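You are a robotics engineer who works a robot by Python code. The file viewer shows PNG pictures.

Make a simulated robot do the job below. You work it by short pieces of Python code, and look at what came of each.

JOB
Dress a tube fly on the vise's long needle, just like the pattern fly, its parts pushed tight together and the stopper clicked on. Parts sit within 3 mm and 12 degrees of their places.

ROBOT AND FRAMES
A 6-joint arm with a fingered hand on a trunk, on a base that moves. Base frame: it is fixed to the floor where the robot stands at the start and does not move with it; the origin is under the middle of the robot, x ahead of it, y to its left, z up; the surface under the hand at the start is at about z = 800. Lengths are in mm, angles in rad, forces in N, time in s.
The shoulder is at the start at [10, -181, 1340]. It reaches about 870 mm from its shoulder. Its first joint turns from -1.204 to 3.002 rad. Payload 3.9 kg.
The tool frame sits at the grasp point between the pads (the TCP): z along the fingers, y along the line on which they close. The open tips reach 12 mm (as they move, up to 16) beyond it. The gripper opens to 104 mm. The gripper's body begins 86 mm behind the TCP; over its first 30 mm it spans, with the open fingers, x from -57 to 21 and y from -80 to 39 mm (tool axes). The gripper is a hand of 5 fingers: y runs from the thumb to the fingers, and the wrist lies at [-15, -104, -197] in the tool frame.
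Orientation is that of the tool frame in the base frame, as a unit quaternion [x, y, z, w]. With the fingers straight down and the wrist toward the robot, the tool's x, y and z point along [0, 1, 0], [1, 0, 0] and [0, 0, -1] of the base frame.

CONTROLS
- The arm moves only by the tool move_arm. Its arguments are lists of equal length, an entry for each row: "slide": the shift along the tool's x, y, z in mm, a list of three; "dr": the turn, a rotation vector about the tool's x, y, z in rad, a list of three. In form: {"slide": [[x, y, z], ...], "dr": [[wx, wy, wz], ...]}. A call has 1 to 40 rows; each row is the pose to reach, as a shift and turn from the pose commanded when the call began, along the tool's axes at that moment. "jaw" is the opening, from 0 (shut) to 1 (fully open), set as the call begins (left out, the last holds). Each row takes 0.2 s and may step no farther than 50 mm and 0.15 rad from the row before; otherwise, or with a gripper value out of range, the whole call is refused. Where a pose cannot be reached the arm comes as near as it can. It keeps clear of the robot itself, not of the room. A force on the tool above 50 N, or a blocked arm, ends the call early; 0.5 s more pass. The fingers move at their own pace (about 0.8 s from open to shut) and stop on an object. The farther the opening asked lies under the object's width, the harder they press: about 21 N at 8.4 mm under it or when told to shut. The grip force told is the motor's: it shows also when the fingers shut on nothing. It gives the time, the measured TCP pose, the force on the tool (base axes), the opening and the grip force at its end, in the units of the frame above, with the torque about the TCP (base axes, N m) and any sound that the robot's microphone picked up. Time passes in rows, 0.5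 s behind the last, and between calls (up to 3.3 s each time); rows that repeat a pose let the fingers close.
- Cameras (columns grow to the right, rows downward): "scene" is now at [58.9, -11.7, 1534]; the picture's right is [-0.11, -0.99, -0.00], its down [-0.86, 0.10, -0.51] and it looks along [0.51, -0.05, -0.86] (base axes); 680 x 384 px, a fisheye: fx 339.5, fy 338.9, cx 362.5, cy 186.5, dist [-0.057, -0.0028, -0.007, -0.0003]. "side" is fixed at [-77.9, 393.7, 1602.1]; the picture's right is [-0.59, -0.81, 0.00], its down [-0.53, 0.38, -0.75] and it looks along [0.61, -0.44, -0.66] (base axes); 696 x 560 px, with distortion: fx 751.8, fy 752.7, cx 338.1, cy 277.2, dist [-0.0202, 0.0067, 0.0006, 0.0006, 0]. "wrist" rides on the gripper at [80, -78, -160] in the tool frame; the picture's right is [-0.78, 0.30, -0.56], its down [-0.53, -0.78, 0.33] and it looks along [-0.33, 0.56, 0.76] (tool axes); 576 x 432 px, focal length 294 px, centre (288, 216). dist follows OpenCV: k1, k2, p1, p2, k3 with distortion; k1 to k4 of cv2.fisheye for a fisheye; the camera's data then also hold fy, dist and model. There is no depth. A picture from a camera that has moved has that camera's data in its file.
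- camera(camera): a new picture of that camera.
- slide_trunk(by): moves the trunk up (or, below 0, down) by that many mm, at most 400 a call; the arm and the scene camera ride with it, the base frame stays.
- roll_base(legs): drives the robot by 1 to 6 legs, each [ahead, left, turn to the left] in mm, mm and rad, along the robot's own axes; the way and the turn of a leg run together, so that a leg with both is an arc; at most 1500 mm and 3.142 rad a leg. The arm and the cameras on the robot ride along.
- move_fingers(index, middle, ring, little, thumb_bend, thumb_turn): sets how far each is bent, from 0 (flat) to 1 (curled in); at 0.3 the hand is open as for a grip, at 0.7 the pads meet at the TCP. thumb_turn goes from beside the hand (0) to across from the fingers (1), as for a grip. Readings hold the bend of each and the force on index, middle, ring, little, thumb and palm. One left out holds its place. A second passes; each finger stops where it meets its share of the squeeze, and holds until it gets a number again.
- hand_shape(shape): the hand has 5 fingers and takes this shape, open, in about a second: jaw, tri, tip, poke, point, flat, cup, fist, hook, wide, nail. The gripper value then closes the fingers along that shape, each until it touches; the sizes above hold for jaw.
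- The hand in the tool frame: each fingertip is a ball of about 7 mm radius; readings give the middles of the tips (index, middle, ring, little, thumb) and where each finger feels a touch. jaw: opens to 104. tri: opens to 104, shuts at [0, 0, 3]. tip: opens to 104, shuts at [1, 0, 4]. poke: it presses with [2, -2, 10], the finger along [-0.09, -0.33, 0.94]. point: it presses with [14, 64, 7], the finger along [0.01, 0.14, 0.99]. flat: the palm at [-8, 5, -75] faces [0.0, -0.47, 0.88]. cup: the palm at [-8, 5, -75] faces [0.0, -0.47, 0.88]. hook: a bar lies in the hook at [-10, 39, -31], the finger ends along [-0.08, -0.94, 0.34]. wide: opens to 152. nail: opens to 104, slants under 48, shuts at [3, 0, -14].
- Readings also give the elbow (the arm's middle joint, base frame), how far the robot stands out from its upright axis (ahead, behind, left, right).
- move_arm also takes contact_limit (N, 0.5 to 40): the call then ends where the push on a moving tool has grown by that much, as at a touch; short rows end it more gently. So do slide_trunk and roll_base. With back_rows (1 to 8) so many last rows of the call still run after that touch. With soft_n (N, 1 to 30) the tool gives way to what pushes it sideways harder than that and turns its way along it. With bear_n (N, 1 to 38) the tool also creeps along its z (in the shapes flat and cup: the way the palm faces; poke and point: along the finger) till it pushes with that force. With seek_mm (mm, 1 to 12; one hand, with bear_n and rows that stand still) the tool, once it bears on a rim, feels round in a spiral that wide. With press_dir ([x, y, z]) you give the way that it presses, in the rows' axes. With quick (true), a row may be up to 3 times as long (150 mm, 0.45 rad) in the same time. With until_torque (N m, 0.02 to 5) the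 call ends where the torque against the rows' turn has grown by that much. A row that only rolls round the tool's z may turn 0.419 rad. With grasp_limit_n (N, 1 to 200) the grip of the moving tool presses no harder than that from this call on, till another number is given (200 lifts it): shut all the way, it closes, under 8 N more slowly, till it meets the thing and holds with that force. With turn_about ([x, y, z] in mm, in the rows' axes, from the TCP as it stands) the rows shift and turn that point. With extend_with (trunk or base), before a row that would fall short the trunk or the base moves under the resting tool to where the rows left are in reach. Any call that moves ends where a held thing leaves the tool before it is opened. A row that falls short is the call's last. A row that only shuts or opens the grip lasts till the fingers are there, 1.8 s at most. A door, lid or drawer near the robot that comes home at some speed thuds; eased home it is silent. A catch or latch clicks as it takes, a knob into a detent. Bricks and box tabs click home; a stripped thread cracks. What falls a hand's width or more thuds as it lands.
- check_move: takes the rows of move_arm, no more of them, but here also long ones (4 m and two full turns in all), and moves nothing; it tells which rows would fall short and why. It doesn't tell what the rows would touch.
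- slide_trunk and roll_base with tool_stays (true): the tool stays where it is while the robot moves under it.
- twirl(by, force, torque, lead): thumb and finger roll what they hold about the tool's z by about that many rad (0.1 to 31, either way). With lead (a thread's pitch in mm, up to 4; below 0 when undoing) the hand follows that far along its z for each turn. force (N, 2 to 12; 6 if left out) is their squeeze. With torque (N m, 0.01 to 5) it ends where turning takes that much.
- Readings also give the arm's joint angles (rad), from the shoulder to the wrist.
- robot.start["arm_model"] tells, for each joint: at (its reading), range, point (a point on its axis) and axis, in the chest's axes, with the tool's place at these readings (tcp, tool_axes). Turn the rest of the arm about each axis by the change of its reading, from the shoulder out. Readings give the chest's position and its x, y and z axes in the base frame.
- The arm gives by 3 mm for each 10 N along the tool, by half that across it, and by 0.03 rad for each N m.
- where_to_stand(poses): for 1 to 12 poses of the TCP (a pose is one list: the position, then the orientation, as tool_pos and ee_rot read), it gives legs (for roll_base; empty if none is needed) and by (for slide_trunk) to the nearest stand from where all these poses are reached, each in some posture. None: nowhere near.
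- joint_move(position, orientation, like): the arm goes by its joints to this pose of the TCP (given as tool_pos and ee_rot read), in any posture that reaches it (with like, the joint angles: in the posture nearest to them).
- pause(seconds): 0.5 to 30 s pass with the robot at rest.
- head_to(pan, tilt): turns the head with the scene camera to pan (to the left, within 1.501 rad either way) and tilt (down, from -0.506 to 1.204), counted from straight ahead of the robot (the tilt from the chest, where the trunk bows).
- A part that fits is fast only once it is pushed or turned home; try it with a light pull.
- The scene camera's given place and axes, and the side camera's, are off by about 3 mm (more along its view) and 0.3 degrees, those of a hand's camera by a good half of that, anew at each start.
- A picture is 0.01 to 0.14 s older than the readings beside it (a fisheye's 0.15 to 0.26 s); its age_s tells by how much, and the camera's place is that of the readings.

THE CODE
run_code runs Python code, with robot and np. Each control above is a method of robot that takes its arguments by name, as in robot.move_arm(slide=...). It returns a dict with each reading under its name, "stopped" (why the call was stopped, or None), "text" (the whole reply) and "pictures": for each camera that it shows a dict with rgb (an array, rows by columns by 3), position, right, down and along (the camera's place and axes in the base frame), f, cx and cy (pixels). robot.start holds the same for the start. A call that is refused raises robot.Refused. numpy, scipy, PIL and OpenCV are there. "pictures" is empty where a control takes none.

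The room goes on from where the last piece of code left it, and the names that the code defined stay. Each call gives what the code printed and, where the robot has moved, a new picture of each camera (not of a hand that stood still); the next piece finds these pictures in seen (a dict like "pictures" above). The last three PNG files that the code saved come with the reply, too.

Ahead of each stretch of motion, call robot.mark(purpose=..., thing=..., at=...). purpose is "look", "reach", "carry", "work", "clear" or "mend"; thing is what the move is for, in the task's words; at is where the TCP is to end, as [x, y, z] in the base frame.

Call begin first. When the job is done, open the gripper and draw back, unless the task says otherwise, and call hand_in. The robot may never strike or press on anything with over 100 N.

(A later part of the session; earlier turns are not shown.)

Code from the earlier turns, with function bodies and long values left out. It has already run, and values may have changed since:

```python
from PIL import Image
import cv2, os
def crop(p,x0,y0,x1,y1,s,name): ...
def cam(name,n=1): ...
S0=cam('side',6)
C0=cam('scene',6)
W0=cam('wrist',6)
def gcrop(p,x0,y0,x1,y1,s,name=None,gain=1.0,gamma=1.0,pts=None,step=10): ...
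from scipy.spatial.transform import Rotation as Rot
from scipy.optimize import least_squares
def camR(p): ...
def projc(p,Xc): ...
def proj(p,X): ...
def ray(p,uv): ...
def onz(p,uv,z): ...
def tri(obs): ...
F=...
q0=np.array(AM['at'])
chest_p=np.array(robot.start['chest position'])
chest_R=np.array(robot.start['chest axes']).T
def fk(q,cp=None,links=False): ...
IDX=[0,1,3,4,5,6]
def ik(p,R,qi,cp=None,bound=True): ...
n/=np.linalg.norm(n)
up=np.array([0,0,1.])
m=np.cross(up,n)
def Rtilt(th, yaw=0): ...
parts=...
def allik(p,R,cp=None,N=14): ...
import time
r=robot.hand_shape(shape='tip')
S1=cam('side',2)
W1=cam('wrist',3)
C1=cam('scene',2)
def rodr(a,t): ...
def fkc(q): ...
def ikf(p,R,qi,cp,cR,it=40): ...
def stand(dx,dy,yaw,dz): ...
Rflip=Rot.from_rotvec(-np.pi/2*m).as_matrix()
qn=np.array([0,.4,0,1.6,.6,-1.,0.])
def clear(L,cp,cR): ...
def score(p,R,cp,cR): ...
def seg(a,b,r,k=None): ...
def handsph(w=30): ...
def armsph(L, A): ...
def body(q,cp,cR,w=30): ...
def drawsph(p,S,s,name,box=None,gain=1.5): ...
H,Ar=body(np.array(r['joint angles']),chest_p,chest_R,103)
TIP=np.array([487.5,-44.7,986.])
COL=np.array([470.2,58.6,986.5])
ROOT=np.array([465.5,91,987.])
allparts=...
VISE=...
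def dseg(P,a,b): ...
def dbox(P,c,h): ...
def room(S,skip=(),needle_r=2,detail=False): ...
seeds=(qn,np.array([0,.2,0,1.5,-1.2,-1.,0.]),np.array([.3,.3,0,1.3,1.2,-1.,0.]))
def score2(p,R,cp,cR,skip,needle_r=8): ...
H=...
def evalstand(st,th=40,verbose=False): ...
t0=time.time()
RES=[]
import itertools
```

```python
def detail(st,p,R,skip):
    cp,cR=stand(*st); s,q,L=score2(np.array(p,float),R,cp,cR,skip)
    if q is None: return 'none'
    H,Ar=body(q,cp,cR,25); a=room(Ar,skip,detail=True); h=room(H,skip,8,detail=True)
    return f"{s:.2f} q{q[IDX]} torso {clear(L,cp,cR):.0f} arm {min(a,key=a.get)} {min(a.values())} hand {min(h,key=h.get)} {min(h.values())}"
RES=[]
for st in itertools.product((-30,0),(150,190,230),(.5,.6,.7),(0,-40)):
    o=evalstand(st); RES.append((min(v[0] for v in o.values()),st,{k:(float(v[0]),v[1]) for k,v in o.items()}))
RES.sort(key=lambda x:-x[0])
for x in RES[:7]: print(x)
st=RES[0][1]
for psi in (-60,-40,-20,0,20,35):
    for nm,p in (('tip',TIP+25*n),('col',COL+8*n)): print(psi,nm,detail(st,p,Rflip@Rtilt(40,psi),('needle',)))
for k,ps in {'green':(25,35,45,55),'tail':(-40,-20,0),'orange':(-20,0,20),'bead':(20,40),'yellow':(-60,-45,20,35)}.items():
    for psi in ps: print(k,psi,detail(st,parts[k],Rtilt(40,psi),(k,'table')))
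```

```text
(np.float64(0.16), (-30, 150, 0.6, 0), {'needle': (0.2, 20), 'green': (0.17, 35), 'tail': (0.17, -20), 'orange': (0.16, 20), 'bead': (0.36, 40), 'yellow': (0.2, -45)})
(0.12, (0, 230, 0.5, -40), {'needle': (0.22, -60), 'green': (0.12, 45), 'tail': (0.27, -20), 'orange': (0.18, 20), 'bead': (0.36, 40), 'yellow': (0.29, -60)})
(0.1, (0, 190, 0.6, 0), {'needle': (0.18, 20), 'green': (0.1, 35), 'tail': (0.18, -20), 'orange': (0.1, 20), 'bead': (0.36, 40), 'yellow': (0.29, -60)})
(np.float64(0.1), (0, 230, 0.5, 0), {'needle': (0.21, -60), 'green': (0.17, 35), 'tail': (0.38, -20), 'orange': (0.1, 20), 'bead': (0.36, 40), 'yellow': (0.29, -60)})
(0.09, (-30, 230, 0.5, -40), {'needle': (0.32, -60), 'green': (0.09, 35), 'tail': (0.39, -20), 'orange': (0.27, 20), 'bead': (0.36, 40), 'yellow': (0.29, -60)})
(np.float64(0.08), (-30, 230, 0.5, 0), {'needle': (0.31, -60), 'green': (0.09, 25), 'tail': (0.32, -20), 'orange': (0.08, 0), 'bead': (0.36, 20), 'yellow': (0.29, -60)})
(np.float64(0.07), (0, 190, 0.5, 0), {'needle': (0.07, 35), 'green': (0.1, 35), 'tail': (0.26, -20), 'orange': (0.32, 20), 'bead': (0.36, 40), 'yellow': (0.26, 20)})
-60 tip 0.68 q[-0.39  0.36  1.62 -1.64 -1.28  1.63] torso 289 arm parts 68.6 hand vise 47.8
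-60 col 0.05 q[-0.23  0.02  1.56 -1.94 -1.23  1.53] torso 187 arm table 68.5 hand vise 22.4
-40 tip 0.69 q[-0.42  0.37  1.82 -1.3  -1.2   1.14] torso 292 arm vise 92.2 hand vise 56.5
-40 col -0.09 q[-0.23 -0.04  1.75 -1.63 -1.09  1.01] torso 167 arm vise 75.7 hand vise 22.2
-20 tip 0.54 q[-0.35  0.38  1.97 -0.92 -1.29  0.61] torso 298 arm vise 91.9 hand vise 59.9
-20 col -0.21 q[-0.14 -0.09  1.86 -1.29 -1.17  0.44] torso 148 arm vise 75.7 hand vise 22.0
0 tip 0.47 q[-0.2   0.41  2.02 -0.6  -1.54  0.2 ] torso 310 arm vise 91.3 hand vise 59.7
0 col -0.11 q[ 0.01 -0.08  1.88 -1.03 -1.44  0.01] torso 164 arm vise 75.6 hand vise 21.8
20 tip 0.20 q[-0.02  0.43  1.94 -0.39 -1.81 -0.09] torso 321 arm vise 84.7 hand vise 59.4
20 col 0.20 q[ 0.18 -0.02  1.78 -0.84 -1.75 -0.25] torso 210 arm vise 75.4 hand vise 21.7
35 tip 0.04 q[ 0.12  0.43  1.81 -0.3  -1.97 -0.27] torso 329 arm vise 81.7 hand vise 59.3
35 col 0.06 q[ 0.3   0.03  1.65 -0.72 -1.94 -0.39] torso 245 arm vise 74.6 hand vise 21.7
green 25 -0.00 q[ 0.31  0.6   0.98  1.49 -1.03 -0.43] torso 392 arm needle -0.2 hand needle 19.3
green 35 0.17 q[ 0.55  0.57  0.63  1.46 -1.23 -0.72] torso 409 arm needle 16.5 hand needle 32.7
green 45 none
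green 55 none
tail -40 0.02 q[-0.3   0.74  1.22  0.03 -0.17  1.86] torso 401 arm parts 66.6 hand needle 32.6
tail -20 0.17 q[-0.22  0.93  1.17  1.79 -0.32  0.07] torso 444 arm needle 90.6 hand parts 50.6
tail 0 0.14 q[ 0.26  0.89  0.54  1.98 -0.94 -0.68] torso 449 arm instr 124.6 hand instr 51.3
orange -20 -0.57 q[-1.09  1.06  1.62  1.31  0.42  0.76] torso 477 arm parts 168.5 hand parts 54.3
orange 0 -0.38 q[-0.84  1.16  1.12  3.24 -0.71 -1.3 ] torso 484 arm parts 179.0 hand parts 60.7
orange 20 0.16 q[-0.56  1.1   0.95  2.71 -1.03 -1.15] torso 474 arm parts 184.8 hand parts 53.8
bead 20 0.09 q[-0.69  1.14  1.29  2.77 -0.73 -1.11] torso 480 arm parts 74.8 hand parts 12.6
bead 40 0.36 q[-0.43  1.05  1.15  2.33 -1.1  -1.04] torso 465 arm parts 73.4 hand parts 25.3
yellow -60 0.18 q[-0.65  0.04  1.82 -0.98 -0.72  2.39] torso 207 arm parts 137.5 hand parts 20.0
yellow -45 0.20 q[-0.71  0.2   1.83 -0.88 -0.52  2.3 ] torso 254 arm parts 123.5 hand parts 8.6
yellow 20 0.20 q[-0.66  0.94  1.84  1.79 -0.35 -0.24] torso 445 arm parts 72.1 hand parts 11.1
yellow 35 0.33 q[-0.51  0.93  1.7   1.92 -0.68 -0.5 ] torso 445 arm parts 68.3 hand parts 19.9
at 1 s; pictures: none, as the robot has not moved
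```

```python
def evalstand2(st,depth=50):
    cp,cR=stand(*st); out={}
    ns={}
    for th in (30,42):
        sc={psi:min(score2(p,Rflip@Rtilt(th,psi),cp,cR,('needle',))[0] for p in (TIP+30*n,TIP-depth*n)) for psi in (-60,-30,0,20,35)}
        ns[th]=sc
    bn={th:max(v.items(),key=lambda x:x[1]) for th,v in ns.items()}
    out['needle']=(round(bn[42][1],2),bn[42][0])
    if bn[42][1]<.1: return out
    for k,ps in {'green':(25,35,45,55),'tail':(-35,-15,5),'orange':(-60,-30,0,20,40),'bead':(-60,25,40)}.items():
        sc={(th,psi):min(bn[th][1]+.15,score2(np.array(parts[k],float),Rtilt(th,psi),cp,cR,(k,'table'))[0]) for psi in ps for th in ((30,42) if k=='green' else (42,))}
        b=max(sc,key=sc.get); out[k]=(round(sc[b],2),b)
    sc={psi:min(score2(np.array(parts['yellow'],float),Rtilt(42,psi),cp,cR,('yellow','table'))[0],ns[42][psi]) for psi in (-60,20,35)}
    b=max(sc,key=sc.get); out['yellow']=(round(sc[b],2),b)
    return out
RES=[];t0=time.time()
for st in itertools.product((-50,0,40),(60,130,200),(.4,.55,.7),(0,-60)):
    o=evalstand2(st); RES.append((min(v[0] for v in o.values()) if len(o)>1 else -1,st,{k:(float(v[0]),v[1]) for k,v in o.items()}))
RES.sort(key=lambda x:-x[0])
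for x in RES[:12]: print(x)
print(time.time()-t0)
```

```text
(np.float64(0.26), (0, 200, 0.55, 0), {'needle': (0.43, -60), 'green': (0.26, (30, 55)), 'tail': (0.44, (42, -15)), 'orange': (0.29, (42, 20)), 'bead': (0.34, (42, 40)), 'yellow': (0.27, -60)})
(np.float64(0.22), (0, 200, 0.4, 0), {'needle': (0.22, -60), 'green': (0.25, (30, 45)), 'tail': (0.37, (42, -15)), 'orange': (0.36, (42, 20)), 'bead': (0.37, (42, 25)), 'yellow': (0.22, -60)})
(0.19, (40, 200, 0.55, 0), {'needle': (0.27, -60), 'green': (0.19, (30, 55)), 'tail': (0.32, (42, -15)), 'orange': (0.25, (42, 40)), 'bead': (0.34, (42, 40)), 'yellow': (0.26, -60)})
(0.16, (-50, 60, 0.55, 0), {'needle': (0.25, 20), 'green': (0.16, (30, 35)), 'tail': (0.34, (42, -15)), 'orange': (0.4, (42, 20)), 'bead': (0.4, (42, 25)), 'yellow': (0.25, 20)})
(0.16, (-50, 130, 0.55, 0), {'needle': (0.25, 20), 'green': (0.16, (30, 35)), 'tail': (0.4, (42, -15)), 'orange': (0.4, (42, 20)), 'bead': (0.4, (42, 25)), 'yellow': (0.25, 20)})
(np.float64(0.14), (-50, 60, 0.7, 0), {'needle': (0.14, 20), 'green': (0.26, (30, 45)), 'tail': (0.29, (42, 5)), 'orange': (0.29, (42, 40)), 'bead': (0.29, (42, 40)), 'yellow': (0.14, 20)})
(0.13, (-50, 200, 0.4, 0), {'needle': (0.36, 20), 'green': (0.13, (30, 25)), 'tail': (0.26, (42, -35)), 'orange': (0.42, (42, 0)), 'bead': (0.41, (42, 25)), 'yellow': (0.33, 20)})
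(np.float64(0.13), (0, 130, 0.4, 0), {'needle': (0.15, 35), 'green': (0.13, (30, 45)), 'tail': (0.3, (42, -15)), 'orange': (0.3, (42, 20)), 'bead': (0.3, (42, -60)), 'yellow': (0.15, 35)})
(np.float64(0.13), (40, 200, 0.4, 0), {'needle': (0.13, -60), 'green': (0.18, (42, 45)), 'tail': (0.28, (42, -15)), 'orange': (0.28, (42, 20)), 'bead': (0.28, (42, 25)), 'yellow': (0.13, -60)})
(np.float64(0.12), (-50, 130, 0.7, 0), {'needle': (0.44, -60), 'green': (0.29, (30, 45)), 'tail': (0.3, (42, -15)), 'orange': (0.12, (42, 40)), 'bead': (0.34, (42, 40)), 'yellow': (0.26, -60)})
(np.float64(0.1), (0, 60, 0.7, 0), {'needle': (0.1, 20), 'green': (0.19, (30, 55)), 'tail': (0.25, (42, 5)), 'orange': (0.23, (42, 40)), 'bead': (0.25, (42, 40)), 'yellow': (0.1, 20)})
(0.09, (-50, 60, 0.4, 0), {'needle': (0.17, 35), 'green': (0.09, (30, 25)), 'tail': (0.32, (42, -15)), 'orange': (0.32, (42, -60)), 'bead': (0.32, (42, 25)), 'yellow': (0.17, 35)})
32.94377684593201
at 1 s; pictures: none, as the robot has not moved
```

```python
def simflip(st,p,R,qs=q0):
    cp,cR=stand(*st); s,q,L=score2(np.array(p,float),R,cp,cR,())
    if q is None: print('none');return
    a0=cp+cR@fkc(qs)[0]; dev=[];cl=[];zz=[];tc=[]
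    for t in np.linspace(0,1,21):
        qq=qs+(q-qs)*t; a,B,Lk,_=fkc(qq); a=cp+cR@a; dev.append(dseg(a[None],a0,p)[0]); zz.append(a[2])
        H,Ar=body(qq,cp,cR,100); cl.append(min(room(H),room(Ar)))
    print(st,np.round(p),'q',q[IDX],round(s,2),'dev',round(max(dev)),'zmin',round(min(zz)),'zmax',round(max(zz)),'clear',min(cl))
    return q
ST=(-10,200,.52,0)
for st in ((0,0,0,0),ST):
    for psi in (-35,-15):
        R=Rtilt(42,psi)
        print(psi,'grasp',detail(st,parts['tail'],R,('tail','table')))
        for off in ((-30,-20,90),(-60,-60,150),(-80,-80,230)):
            simflip(st,np.array(parts['tail'])+off,R)
for psi in (-60,-50,-40):
    for nm,p in (('tip',TIP+25*n),('mid',TIP-50*n),('col',COL+8*n)): print(psi,nm,detail(ST,p,Rflip@Rtilt(42,psi),('needle',)))
```

```text
-35 grasp 0.31 q[ 0.36 -0.09  1.1   0.27 -0.56  0.54] torso 228 arm needle 55.5 hand needle 44.4
(0, 0, 0, 0) [ 576 -131  910] q [ 0.23 -0.07  1.56  0.21 -0.9   0.63] 0.16 dev 276 zmin 910 zmax 1433 clear 75.0
(0, 0, 0, 0) [ 546 -171  970] q [ 0.17  0.05  1.83  0.29 -1.1   0.71] 0.3 dev 298 zmin 970 zmax 1465 clear 90.7
(0, 0, 0, 0) [ 526 -191 1050] q [ 0.2   0.15  2.05  0.35 -1.33  0.83] 0.46 dev 335 zmin 1050 zmax 1506 clear 124.2
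-15 grasp 0.43 q[ 0.51  0.03  0.93  0.79 -0.78 -0.03] torso 288 arm needle 110.0 hand parts 52.2
(0, 0, 0, 0) [ 576 -131  910] q [ 0.34  0.08  1.46  0.65 -1.05  0.25] 0.48 dev 296 zmin 910 zmax 1464 clear 69.2
(0, 0, 0, 0) [ 546 -171  970] q [ 0.27  0.22  1.72  0.73 -1.19  0.4 ] 0.62 dev 314 zmin 970 zmax 1486 clear 109.0
(0, 0, 0, 0) [ 526 -191 1050] q [ 0.28  0.35  1.94  0.81 -1.33  0.59] 0.58 dev 345 zmin 1050 zmax 1520 clear 141.8
-35 grasp 0.00 q[-0.28  0.83  1.26  0.99 -0.15  0.91] torso 422 arm needle 63.0 hand needle 44.4
none
none
none
-15 grasp 0.46 q[-0.01  0.92  0.86  2.1  -0.65 -0.43] torso 446 arm parts 116.2 hand parts 52.2
(-10, 200, 0.52, 0) [ 576 -131  910] q [-0.56  1.36  1.21  2.93 -0.44 -0.66] -0.07 dev 280 zmin 893 zmax 1370 clear -1.2
none
none
-60 tip 0.67 q[-0.48  0.44  1.66 -1.61 -1.23  1.73] torso 312 arm table 76.9 hand vise 52.8
-60 mid 0.41 q[-0.39  0.21  1.67 -1.8  -1.17  1.63] torso 242 arm table 73.3 hand vise 31.6
-60 col 0.12 q[-0.34  0.08  1.65 -1.92 -1.14  1.6 ] torso 199 arm table 72.9 hand vise 23.8
-50 tip 0.64 q[-0.51  0.46  1.77 -1.44 -1.17  1.49] torso 314 arm vise 96.8 hand vise 57.3
-50 mid 0.39 q[-0.4   0.2   1.77 -1.63 -1.08  1.37] torso 239 arm vise 82.5 hand vise 31.5
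-50 col 0.07 q[-0.35  0.05  1.75 -1.76 -1.05  1.34] torso 191 arm vise 79.2 hand vise 23.7
-40 tip 0.63 q[-0.52  0.47  1.87 -1.24 -1.14  1.23] torso 317 arm vise 96.7 hand vise 60.5
-40 mid 0.36 q[-0.4   0.18  1.87 -1.44 -1.05  1.07] torso 234 arm vise 82.3 hand vise 31.4
-40 col 0.02 q[-0.34  0.01  1.84 -1.58 -1.    1.03] torso 183 arm vise 79.2 hand vise 23.5
at 1 s; pictures: none, as the robot has not moved
```

```python
TH=42
LOG=[]
def pose(r): return np.array(r['tool_pos'],float), Rot.from_quat(r['ee_rot']).as_matrix()
def chest(r):
    M=np.array(r['chest axes']).T; U,_,Vt=np.linalg.svd(M); return np.array(r['chest position'],float),U@Vt
def show(r,keys=('stopped','time','tool_pos','ee_rot','force','moment','grip_width','grip_force','finger forces','joint angles')):
    print({k:r.get(k) for k in keys}); print('tips',r['fingertips'][0],r['fingertips'][4])
    known=('time','tool_pos','ee_rot','force','moment','grip_','shape','bend','finger forces','fingertips','joint angles','elbow','trunk','robot x','stands','chest','head pan')
    for l in r['text'].split('\n'):
        if not l.startswith(known): print('  >',l)
Rp=Rtilt(TH,-20); p=np.array(parts['tail'],float)+(-25,-20,85)
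s,q,L=score2(p,Rp,chest_p,chest_R,()); print(s,q)
robot.mark(purpose="reach",thing="tail of the tube fly",at=[606,-111,817])
try:
    r=robot.joint_move(position=p.tolist(),orientation=Rot.from_matrix(Rp).as_quat().tolist(),like=q.tolist()); show(r); CMD=(p.copy(),Rp.copy())
except robot.Refused as e: print('refused',e)
```

```text
0.4445302499135002 [ 0.33  0.04  0.    1.46  0.56 -0.99  0.33]
{'stopped': None, 'time': 7.3, 'tool_pos': [582.2, -132.1, 903.1], 'ee_rot': [0.72, 0.594, 0.276, -0.229], 'force': [0.2, -0.3, -0.2], 'moment': [0.01, -0.02, 0.02], 'grip_width': 103.8, 'grip_force': 0.2, 'finger forces': [0.0, 0.0, 0.0, 0.0, 0.0, 0.0], 'joint angles': [0.325, 0.04, 0.0, 1.464, 0.555, -0.995, 0.335]}
tips [1.3, 58.5, 2.1] [-0.1, -60.2, 1.2]
at 7 s; pictures: scene, wrist, side
```

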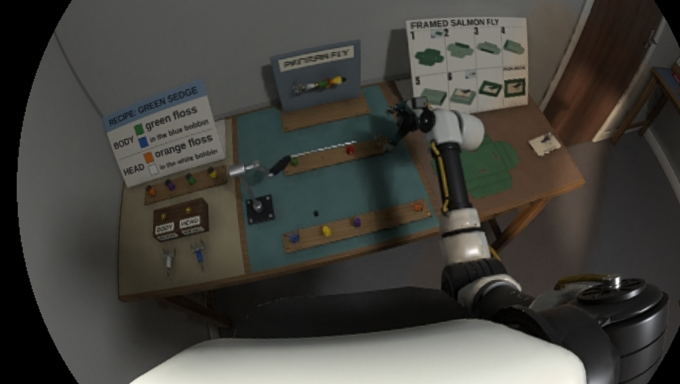

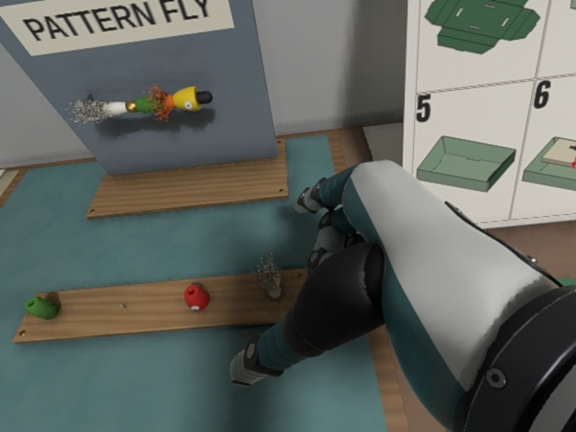

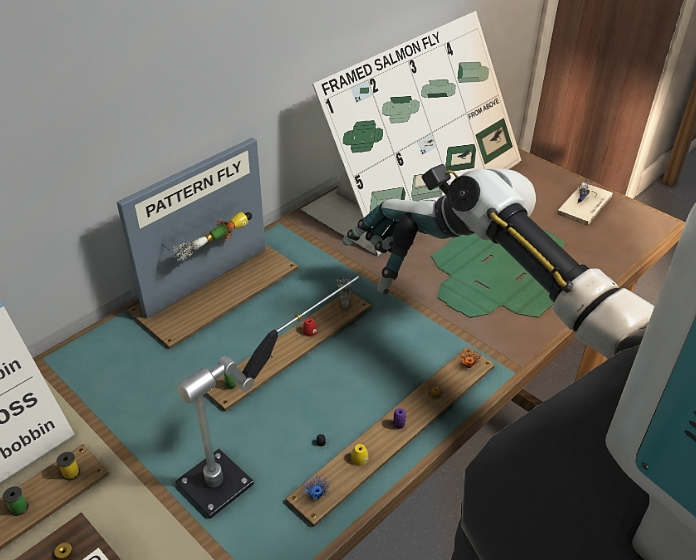

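```python
W2=cam('wrist',6); S2=cam('side',4); r2=r
print(W2['position'],W2['right'],W2['down'],W2['along'])
gcrop(W2,60,70,230,140,8,'a.png',gain=1.3,gamma=.8)
gcrop(W2,170,180,330,330,7,'b.png',gain=1.3,gamma=.8)
gcrop(W2,0,190,160,350,7,'c.png',gain=1.3,gamma=.8)
```

```text
[ 498.6 -163.2 1076.2] [ 0.11 -0.99 -0.11] [-0.8  -0.03 -0.6 ] [ 0.59  0.15 -0.79]
at 7 s; pictures: a.png, b.png, c.png
```

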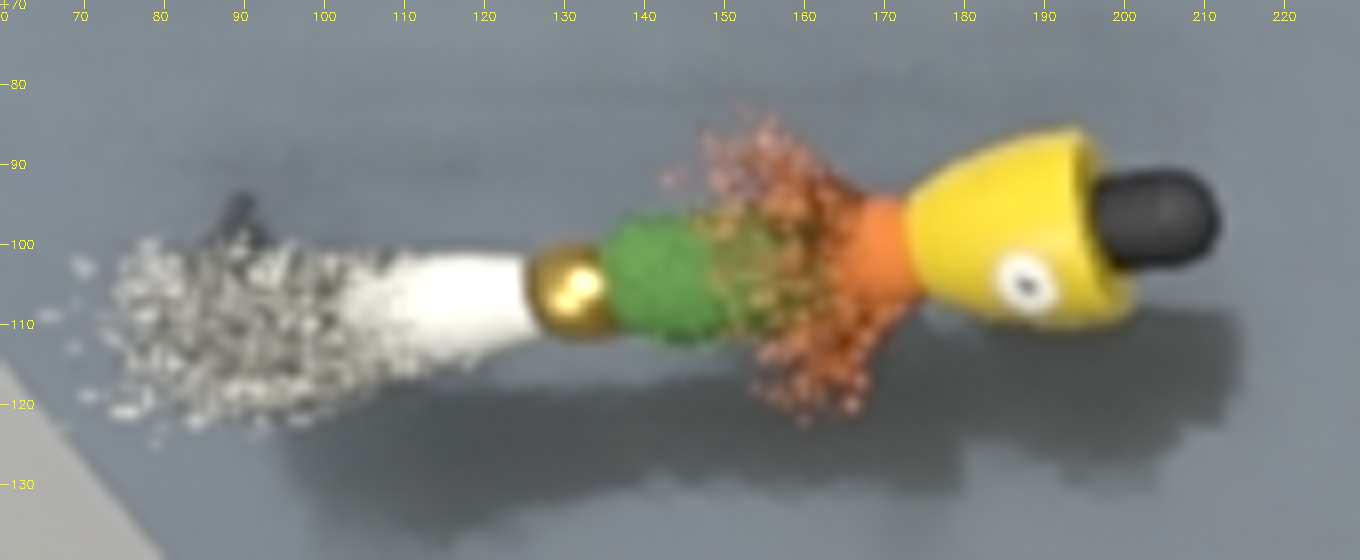

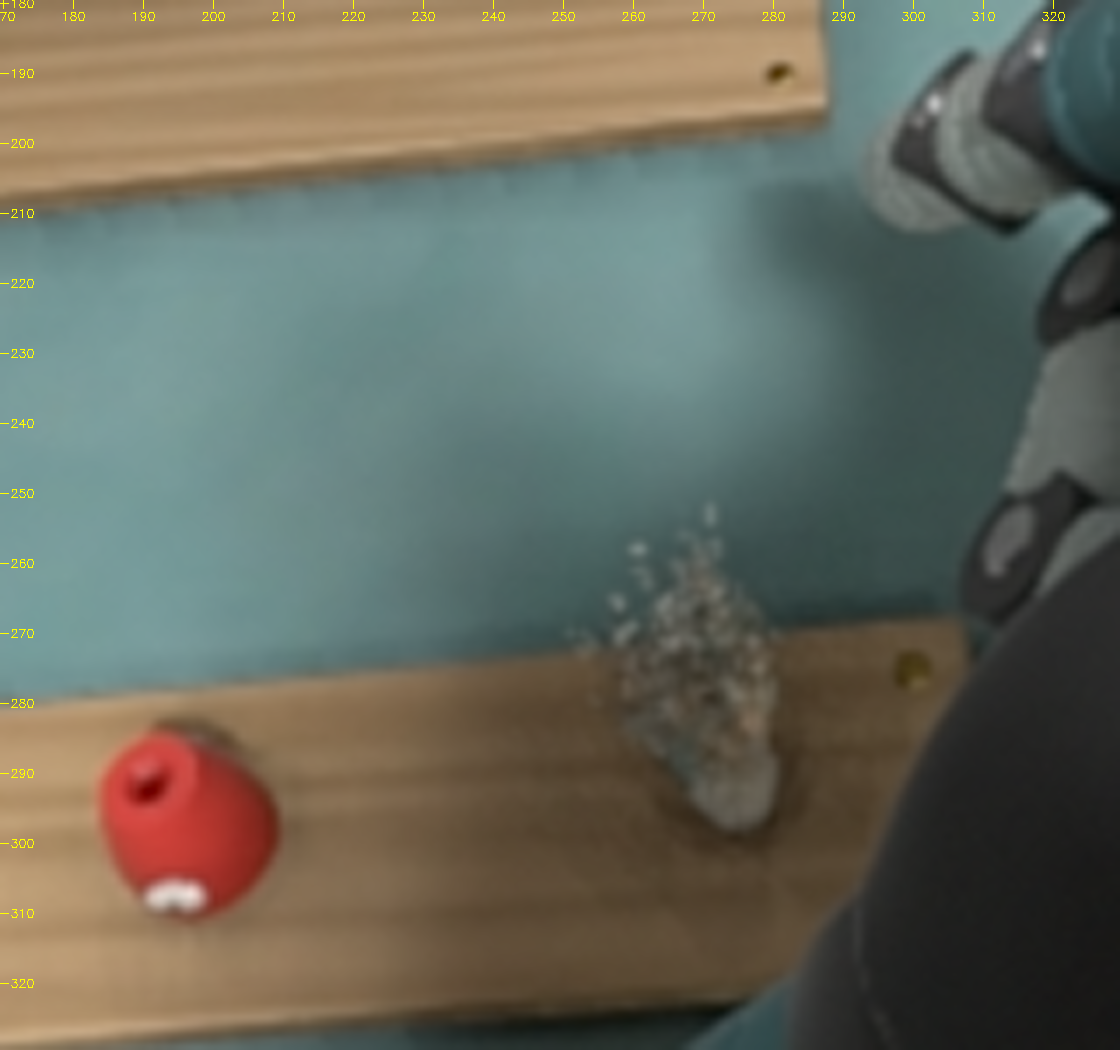

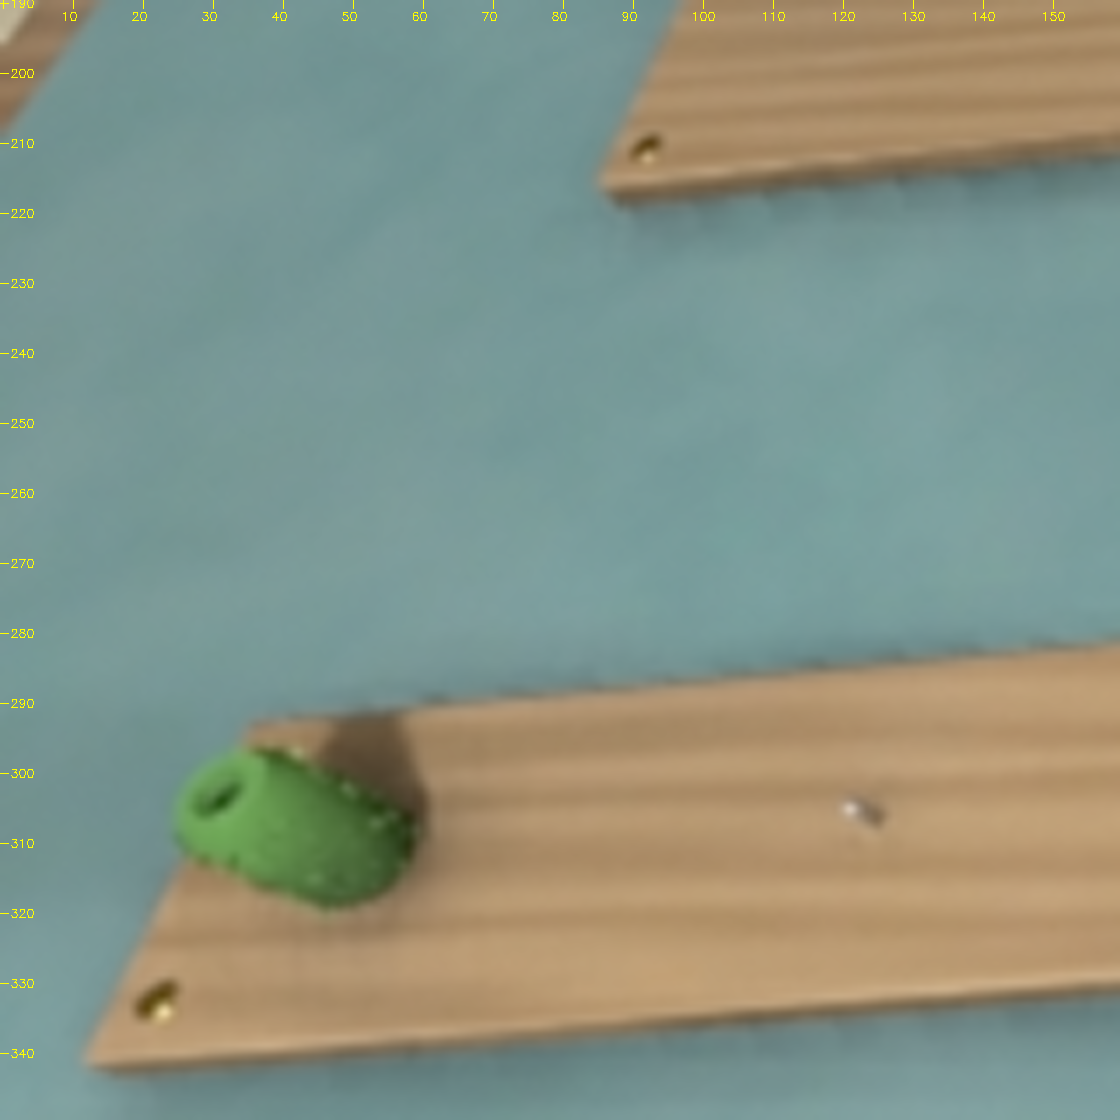

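```python
def tiles(items,name,half=10,s=12,gain=1.3,gamma=.8,cols=5):
    T=[]
    for it in items:
        p,uv=it[0],it[1]; x0=int(round(uv[0]))-half;y0=int(round(uv[1]))-half
        im=p['rgbf'] if 'rgbf' in p else p['rgb'].astype(np.float32)
        pad=cv2.copyMakeBorder(im,60,60,60,60,cv2.BORDER_CONSTANT)
        c=cv2.resize(pad[y0+60:y0+60+2*half+1,x0+60:x0+60+2*half+1],None,fx=s,fy=s,interpolation=cv2.INTER_CUBIC)
        c=np.clip(255*(np.clip(c*gain,0,255)/255)**gamma,0,255).astype(np.uint8).copy()
        X=int((uv[0]-x0+.5)*s);Y=int((uv[1]-y0+.5)*s); cv2.drawMarker(c,(X,Y),(255,0,255),cv2.MARKER_CROSS,9,1)
        if len(it)>3: cv2.circle(c,(X,Y),int(it[3]*s),(255,0,255),1)
        cv2.putText(c,f"{it[2] if len(it)>2 else ''} {uv[0]:.1f},{uv[1]:.1f}",(2,12),0,.45,(255,255,0),1); T.append(c)
    while len(T)%cols: T.append(np.zeros_like(T[0]))
    Image.fromarray(np.vstack([np.hstack(T[i:i+cols]) for i in range(0,len(T),cols)])).save(name)
bL=onz(W2,(92,210.6),808); bR=onz(W2,(280.8,190),808); print(bL,bR)
pb,e=tri([(W2,(131.5,106.2)),(W0,(122.7,64.2)),(S0,(209.3,236.8))]); print(pb,e)
it=[]
for nm,X in (('bL',bL),('bR',bR),('pbead',pb)):
    for p in (S0,W0,C0): it.append((p,proj(p,X),nm))
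pt,Rt=pose(r2)
for j in (0,4):
    X=pt+Rt@np.array(r2['fingertips'][j])
    for p in (W2,S2): it.append((p,proj(p,X),'tip%d'%j,7*p['f']/((X-p['position'])@p['along'])))
tiles(it[:9],'a.png',cols=3); tiles(it[9:],'b.png',half=24,s=10,cols=2)
```

```text
[699.95 144.32 808.  ] [739.73 -97.43 808.  ]
[738.64  37.7  927.11] [array([-0.45,  1.83]), array([0.3 , 0.73]), array([-0.74, -1.46])]
at 7 s; pictures: a.png, b.png
```

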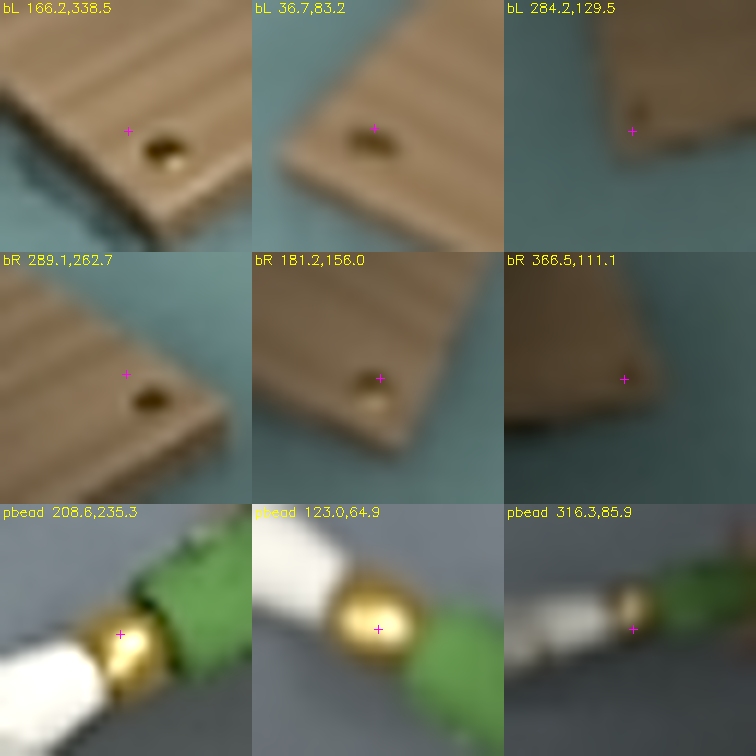

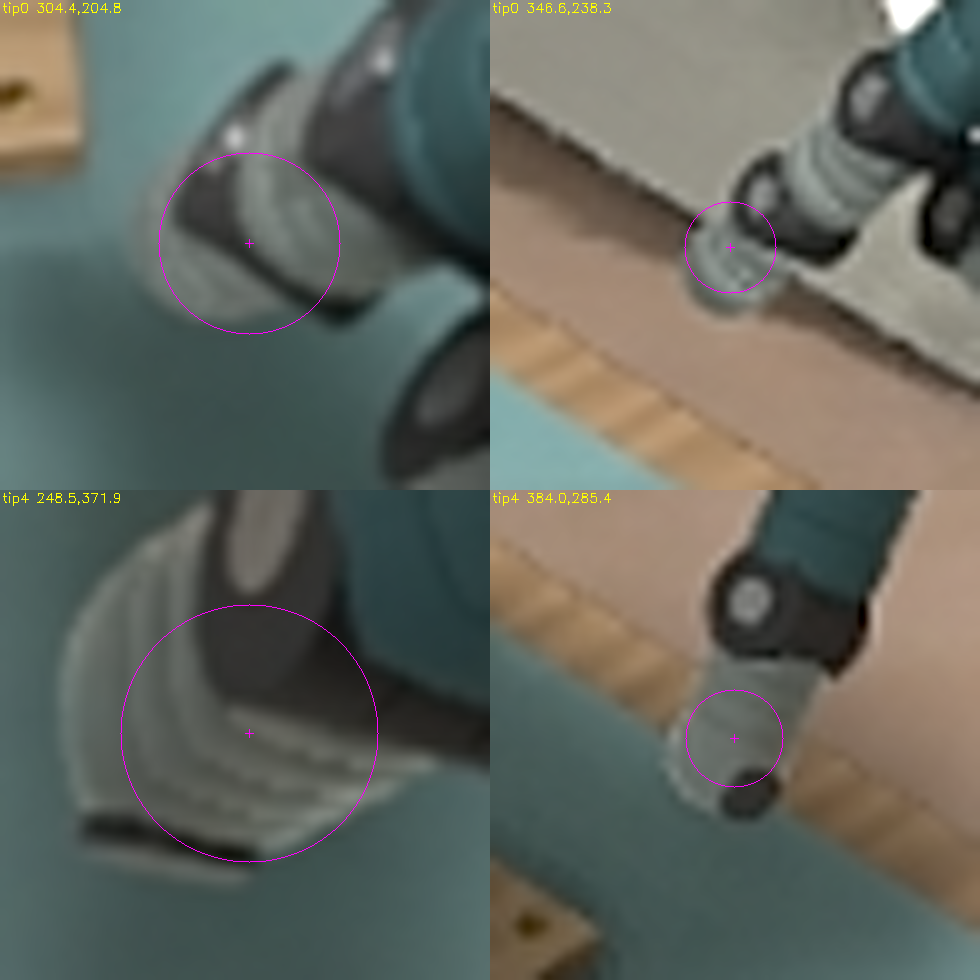

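```python
for p in (W0,W1,W2): p['kind']='wrist'
for p in (S0,S1,S2): p['kind']='side'
for p in (C0,C1): p['kind']='scene'
CORR={'wrist':np.zeros(6),'side':np.zeros(6),'scene':np.zeros(6)}
def cc(p,c=None):
    c=CORR[p['kind']] if c is None else c
    R=p.setdefault('R0',camR(p)); q=dict(p); R2=Rot.from_rotvec(c[3:]).as_matrix()@R
    q['position']=p['position']+R.T@c[:3]; q['right'],q['down'],q['along']=R2; return q
OBS={k:[(p,uv,.5) for p,uv in o] for k,o in F.items() if k not in('tail','green','stop','pin','root','bead')}
OBS['bead']=[(p,uv,.6) for p,uv in F['bead']]
OBS['red']+=[(W2,(190.8,291.0),.5)]
OBS['scr3']+=[(W2,(22.1,332.7),.5)]; OBS['scr5']+=[(W2,(299.8,275.2),.5)]
OBS['pin']=[(S0,(271.5,353.8),.7),(W0,(49.6,170.4),.7),(W2,(121.0,305.2),.7)]
OBS['bL']=[(W2,(92,210.6),.5),(S0,(169.3,340.3),.5),(W0,(36.5,84.4),.5),(C0,(284.8,128.1),.6)]
OBS['bR']=[(W2,(280.8,190.2),.5),(S0,(291.1,264.9),.5),(W0,(180.6,156.9),.5)]
OBS['pbead']=[(W2,(131.5,106.2),.7),(W0,(122.8,64.2),.6),(S0,(208.9,236.7),.6),(C0,(316,84.3),.7)]
KNOWN=[(W2,pt+Rt@np.array(r2['fingertips'][0]),(301.8,203.8),1.3),(W2,pt+Rt@np.array(r2['fingertips'][4]),(245.5,370.5),2.),
       (S2,pt+Rt@np.array(r2['fingertips'][0]),(346.8,240.3),1.),(S2,pt+Rt@np.array(r2['fingertips'][4]),(383.8,287),1.3)]
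SAMEZ=['scr1','scr2','scr3','scr4','scr5','bL','bR']
LM={}
def bundle(extra=None,verbose=True):
    names=list(OBS); X0=[LM[k] if k in LM else tri([(p,uv) for p,uv,_ in OBS[k]])[0] for k in names]
    wp=[]; 
    for k in names:
        for p,_,_ in OBS[k]:
            if p['kind']!='side' and not any(p is w for w in wp): wp.append(p)
    def un(x): return {'wrist':x[:6],'side':x[6:12],'scene':x[12:18]},x[18:18+3*len(names)].reshape(-1,3),x[18+3*len(names):].reshape(-1,6)
    def f(x,rep=False):
        C,X,D=un(x); cams={}
        def g(p):
            if id(p) not in cams:
                c=C[p['kind']].copy()
                for i,w in enumerate(wp):
                    if w is p: c=c+D[i]
                q=cc(p,c); cams[id(p)]=(q,np.array([q['right'],q['down'],q['along']]))
            return cams[id(p)]
        def pr(p,Xw):
            q,R=g(p); return projc(q,R@(Xw-q['position']))[0]
        out=[]
        for i,k in enumerate(names):
            e=[(pr(p,X[i])-uv) for p,uv,s in OBS[k]]; out+=[a/o[2] for a,o in zip(e,OBS[k])]
            if rep: print(k,X[i],np.array(e).ravel())
        for p,Xk,uv,s in KNOWN:
            out.append((pr(p,Xk)-uv)/s)
            if rep: print('known',pr(p,Xk)-uv)
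        z=np.array([X[names.index(k)][2] for k in SAMEZ]); out.append((z-z.mean())/.3)
        out+=[C['wrist']/[1.5,1.5,2,.003,.003,.003],C['side']/[3,3,5,.005,.005,.005],C['scene']/[3,3,5,.005,.005,.005],(D/[.35,.35,.35,.001,.001,.001]).ravel()]
        if extra: out.append(extra(dict(zip(names,X))))
        return np.concatenate(out)
    x0=np.r_[CORR['wrist'],CORR['side'],CORR['scene'],np.ravel(X0),np.zeros(6*len(wp))]
    s=least_squares(f,x0,x_scale='jac'); C,X,D=un(s.x); CORR.update({k:v.copy() for k,v in C.items()}); LM.update(dict(zip(names,X)))
    if verbose: f(s.x,True)
    for k,v in C.items(): print(k,v[:3],v[3:]*1000)
    cov=np.linalg.inv(s.jac.T@s.jac); print('sd wrist',np.sqrt(np.diag(cov))[:6]*[1,1,1,1e3,1e3,1e3],'cost',s.cost)
bundle()
```

```text
tip [487.84 -46.24 985.13] [ 0.06  0.07 -0.04 -0.13  0.   -0.01]
collar [469.68  57.47 987.3 ] [ 0.01  0.01 -0.01 -0.02]
red [592.85 -37.45 830.7 ] [-0.14 -0.19  0.04 -0.38  0.11  0.34]
orange [ 404.05 -182.71  818.55] [-0.02 -0.08 -0.08  0.18  0.04 -0.01]
yellow [367.66  39.7  830.04] [ 0.13  0.12 -0.11 -0.32]
scr1 [ 592.58 -138.26  808.55] [-0.24 -0.14 -0.01  0.31]
scr2 [ 390.51 -206.41  808.59] [ 0.02 -0.03 -0.06 -0.44  0.41  0.73]
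scr3 [548.35 131.88 808.51] [ 0.09 -0.05  0.01 -0.02 -0.08 -0.06]
scr4 [369.   138.02 808.56] [-0.08 -0.03  0.12  0.14]
scr5 [ 625.71 -133.02  808.56] [-0.01  0.33 -0.2   0.16 -0.01 -0.19]
bead [ 391.97 -108.42  818.27] [ 0.07  0.37  0.23 -0.91 -0.11  0.09]
pin [580.13  36.28 815.68] [ 0.32  0.05 -0.31 -0.25  0.16 -0.1 ]
bL [698.71 141.04 808.55] [-0.01  0.1  -0.07 -0.18  0.04  0.06 -0.22  0.11]
bR [737.76 -99.46 808.55] [-0.02  0.01  0.01 -0.04  0.   -0.  ]
pbead [741.13  36.66 926.74] [-0.18 -0.08  0.25  0.17 -0.06  0.17 -0.16 -0.08]
known [0.62 0.05]
known [0.38 0.34]
known [-0.03  0.1 ]
known [0.39 0.36]
wrist [1.28 0.44 0.26] [ 0.76 -0.76 -1.31]
side [ 0.63  0.28 -1.57] [-3.03  0.96 -2.06]
scene [ 1.14  0.67 -3.46] [ 3.79 -1.68 -0.14]
sd wrist [0.79 0.78 1.16 1.99 2.12 2.13] cost 8.046838416388947
at 7 s; pictures: none, as the robot has not moved
```

```python
n=LM['scr1']-LM['scr3']+LM['bR']-LM['bL']; n[2]=0; n/=np.linalg.norm(n); m=np.cross(up,n); print(n,np.degrees(np.arctan2(n[0],-n[1])))
Rflip=Rot.from_rotvec(-np.pi/2*m).as_matrix()
def ring(c,a,r_,k=40):
    a=np.array(a,float); u=np.cross(a,[.3,.5,.8]);u/=np.linalg.norm(u);v=np.cross(a,u); t=np.linspace(0,2*np.pi,k)
    return np.array(c)+r_*(np.cos(t)[:,None]*u+np.sin(t)[:,None]*v)
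def overlay(p,curves,center,half,s,name=None,gain=1.3,gamma=.8,hy=None):
    q=cc(p); hy=hy or half
    u=proj(q,np.array(center,float)) if len(center)==3 else center
    x0=max(0,int(u[0]-half));y0=max(0,int(u[1]-hy))
    c=gcrop(p,x0,y0,x0+2*half,y0+2*hy,s,None,gain,gamma)
    cols=[(255,0,255),(0,255,255),(255,80,0),(0,255,0)]
    for i,cv in enumerate(curves):
        col=cols[0]
        if isinstance(cv,tuple): cv,ci=cv; col=cols[ci]
        U=(proj(q,np.atleast_2d(cv))-[x0,y0]+.5)*s
        if len(U)==1: cv2.drawMarker(c,tuple(int(a) for a in U[0]),col,cv2.MARKER_CROSS,9,1)
        else: cv2.polylines(c,[np.round(U*16).astype(np.int32)],False,col,1,cv2.LINE_AA,4)
    if name: Image.fromarray(c).save(name)
    return c
def hcat(ims,name):
    h=max(i.shape[0] for i in ims); Image.fromarray(np.hstack([np.pad(i,((0,h-i.shape[0]),(0,4),(0,0))) for i in ims])).save(name)
pbd=LM['pbead']
prof=[(-25,6),(-5,4),(5,6),(27,6),(37,5.5),(59,10),(71,5)]
cv=[ring(pbd+n*s_,n,r_) for s_,r_ in prof]+[np.array([pbd-n*60,pbd+n*80])]
a=overlay(W2,cv,pbd+n*10,80,8,'a.png',hy=30); overlay(S0,cv,pbd+n*10,55,10,'c.png',hy=40)
T0=LM['red']+n*75; T0[2]=808.3; print(T0)
cv=[ring(T0,up,4),ring(T0+up*20,up,6),ring(T0+up*20,up,2)]
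Rd=LM['red'].copy();Rd[2]=808.3
hcat([overlay(W2,cv,T0+up*12,28,10),overlay(S2,cv,T0+up*12,22,12)],'b.png')
```

```text
[ 0.16 -0.99  0.  ] 9.262558927119752
[ 604.92 -111.47  808.3 ]
at 7 s; pictures: a.png, c.png, b.png
```

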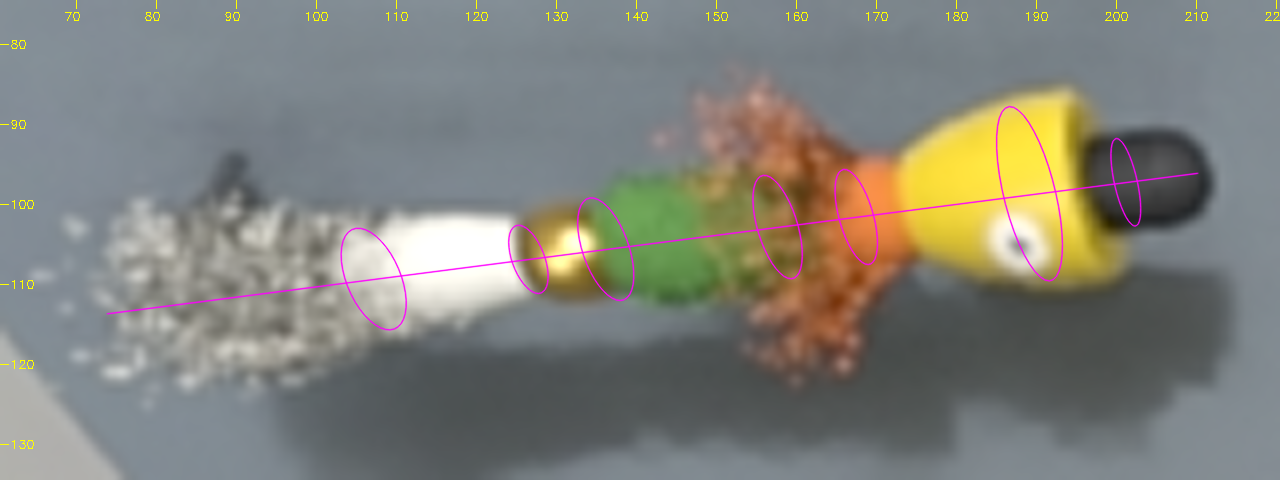

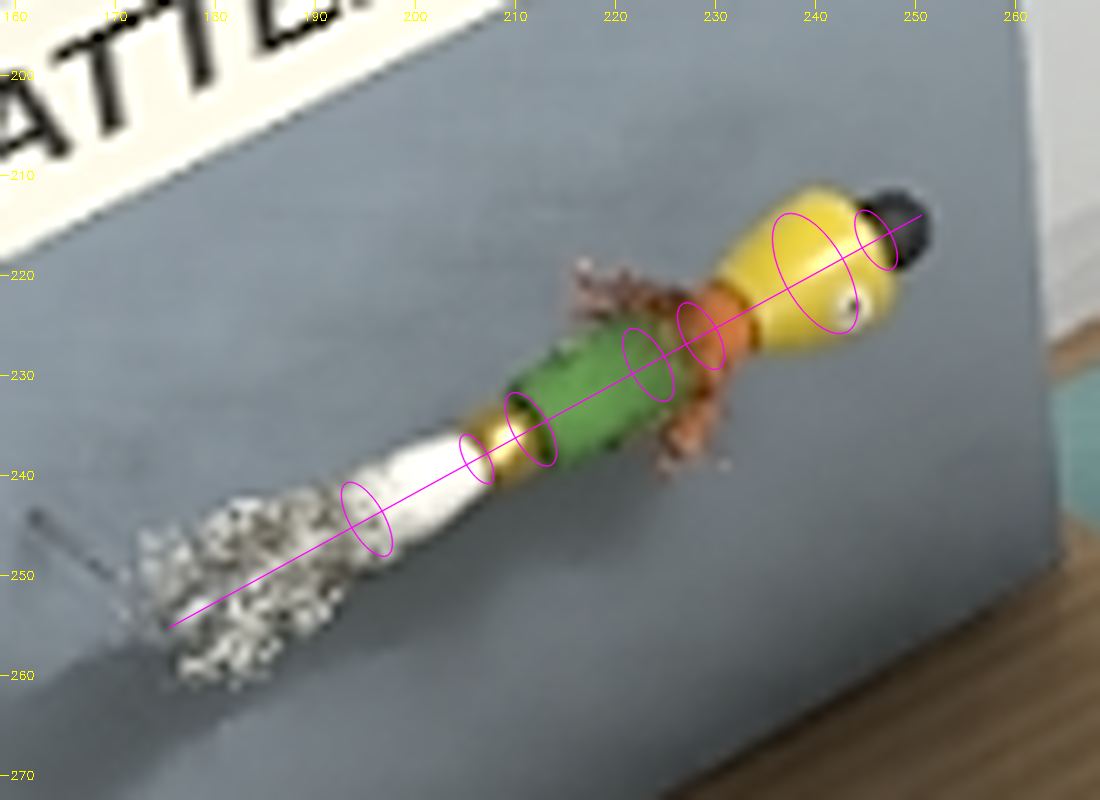

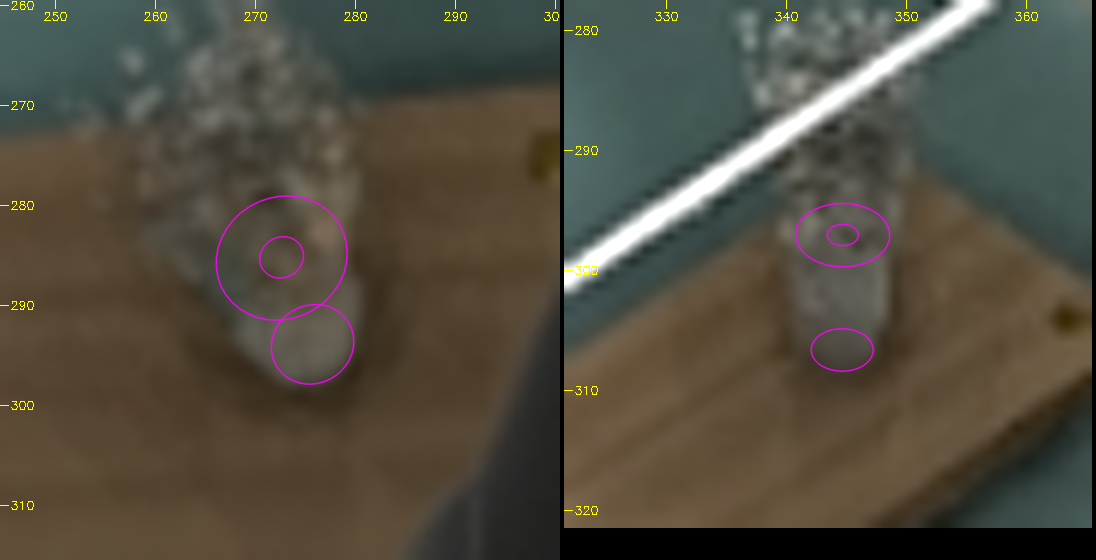

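```python
def go(poses,jaw=None,quiet=False,**kw):
    global CMD,r
    p0,R0=CMD
    sl=[(R0.T@(p-p0)).tolist() for p,R in poses]; dr=[Rot.from_matrix(R0.T@R).as_rotvec().tolist() for p,R in poses]
    a=dict(slide=sl,dr=dr,**kw)
    if jaw is not None: a['jaw']=jaw
    r=robot.move_arm(**a); LOG.append(r)
    CMD=(poses[-1][0].copy(),poses[-1][1].copy()) if not r['stopped'] and not any(k in kw for k in('bear_n','soft_n')) else pose(r)
    if not quiet:
        show(r); pm,Rm=pose(r); print('err',pm-poses[-1][0],Rot.from_matrix(Rm@poses[-1][1].T).as_rotvec()*1000)
    return r
def line(A,B,k,ease=True):
    t=np.arange(1,k+1)/k
    if ease: t=t*t*(3-2*t)
    w=Rot.from_matrix(B[1]@A[1].T).as_rotvec()
    return [(A[0]+(B[0]-A[0])*s,Rot.from_rotvec(w*s).as_matrix()@A[1]) for s in t]
def shot(name='wrist',k=5):
    p=cam(name,k); p['kind']=name; p['pose']=pose(r); p['tips']=np.array(r['fingertips']); return p
T0=np.array([604.9,-111.0,808.3])
PIN=np.array([.6,0,5.])
Rp=Rtilt(TH,-20); G=T0+up*15-Rp@PIN
robot.mark(purpose="reach",thing="tail of the tube fly",at=G.tolist())
A=(G+up*22,Rp)
mid=(G+up*50+np.array([-3,-2,0]),Rp)
go(line(CMD,mid,4,False)+line(mid,A,3,False)[:2]+[(A[0]+up*2,Rp),A],jaw=0.27)
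W3=shot(); S3=shot('side',3)
def tipsv(p): pt,Rt=p['pose']; return [pt+Rt@p['tips'][j] for j in (0,4)]
def ballring(p,X,r_=7): d=X-p['position']; return ring(X,d/np.linalg.norm(d),r_)
def tailcv(B,a=up): return [ring(B,a,4),ring(B+a*24,a,6),ring(B+a*24,a,2)]
hcat([overlay(p,tailcv(T0)+[(ballring(p,X),1) for X in tipsv(p)],T0+up*25,h,s_) for p,h,s_ in((W3,55,7),(S3,38,10))],'a.png')
```

```text
{'stopped': None, 'time': 9.9, 'tool_pos': [603.3, -115.8, 848.7], 'ee_rot': [0.72, 0.596, 0.274, -0.229], 'force': [0.3, 0.7, 0.5], 'moment': [-0.03, 0.02, -0.02], 'grip_width': 26.5, 'grip_force': 0.1, 'finger forces': [0.0, 0.0, 0.0, 0.0, 0.0, 0.0], 'joint angles': [0.412, 0.003, 0.0, 1.169, 0.6, -0.819, 0.201]}
tips [0.1, 20.9, 3.3] [0.2, -21.9, 2.7]
  > joints allow a turn about the tool's z of: [1.571, -0.698]
err [-0.89 -1.07  0.09] [-2.52  3.68  0.72]
at 10 s; pictures: scene, wrist, side, a.png
```

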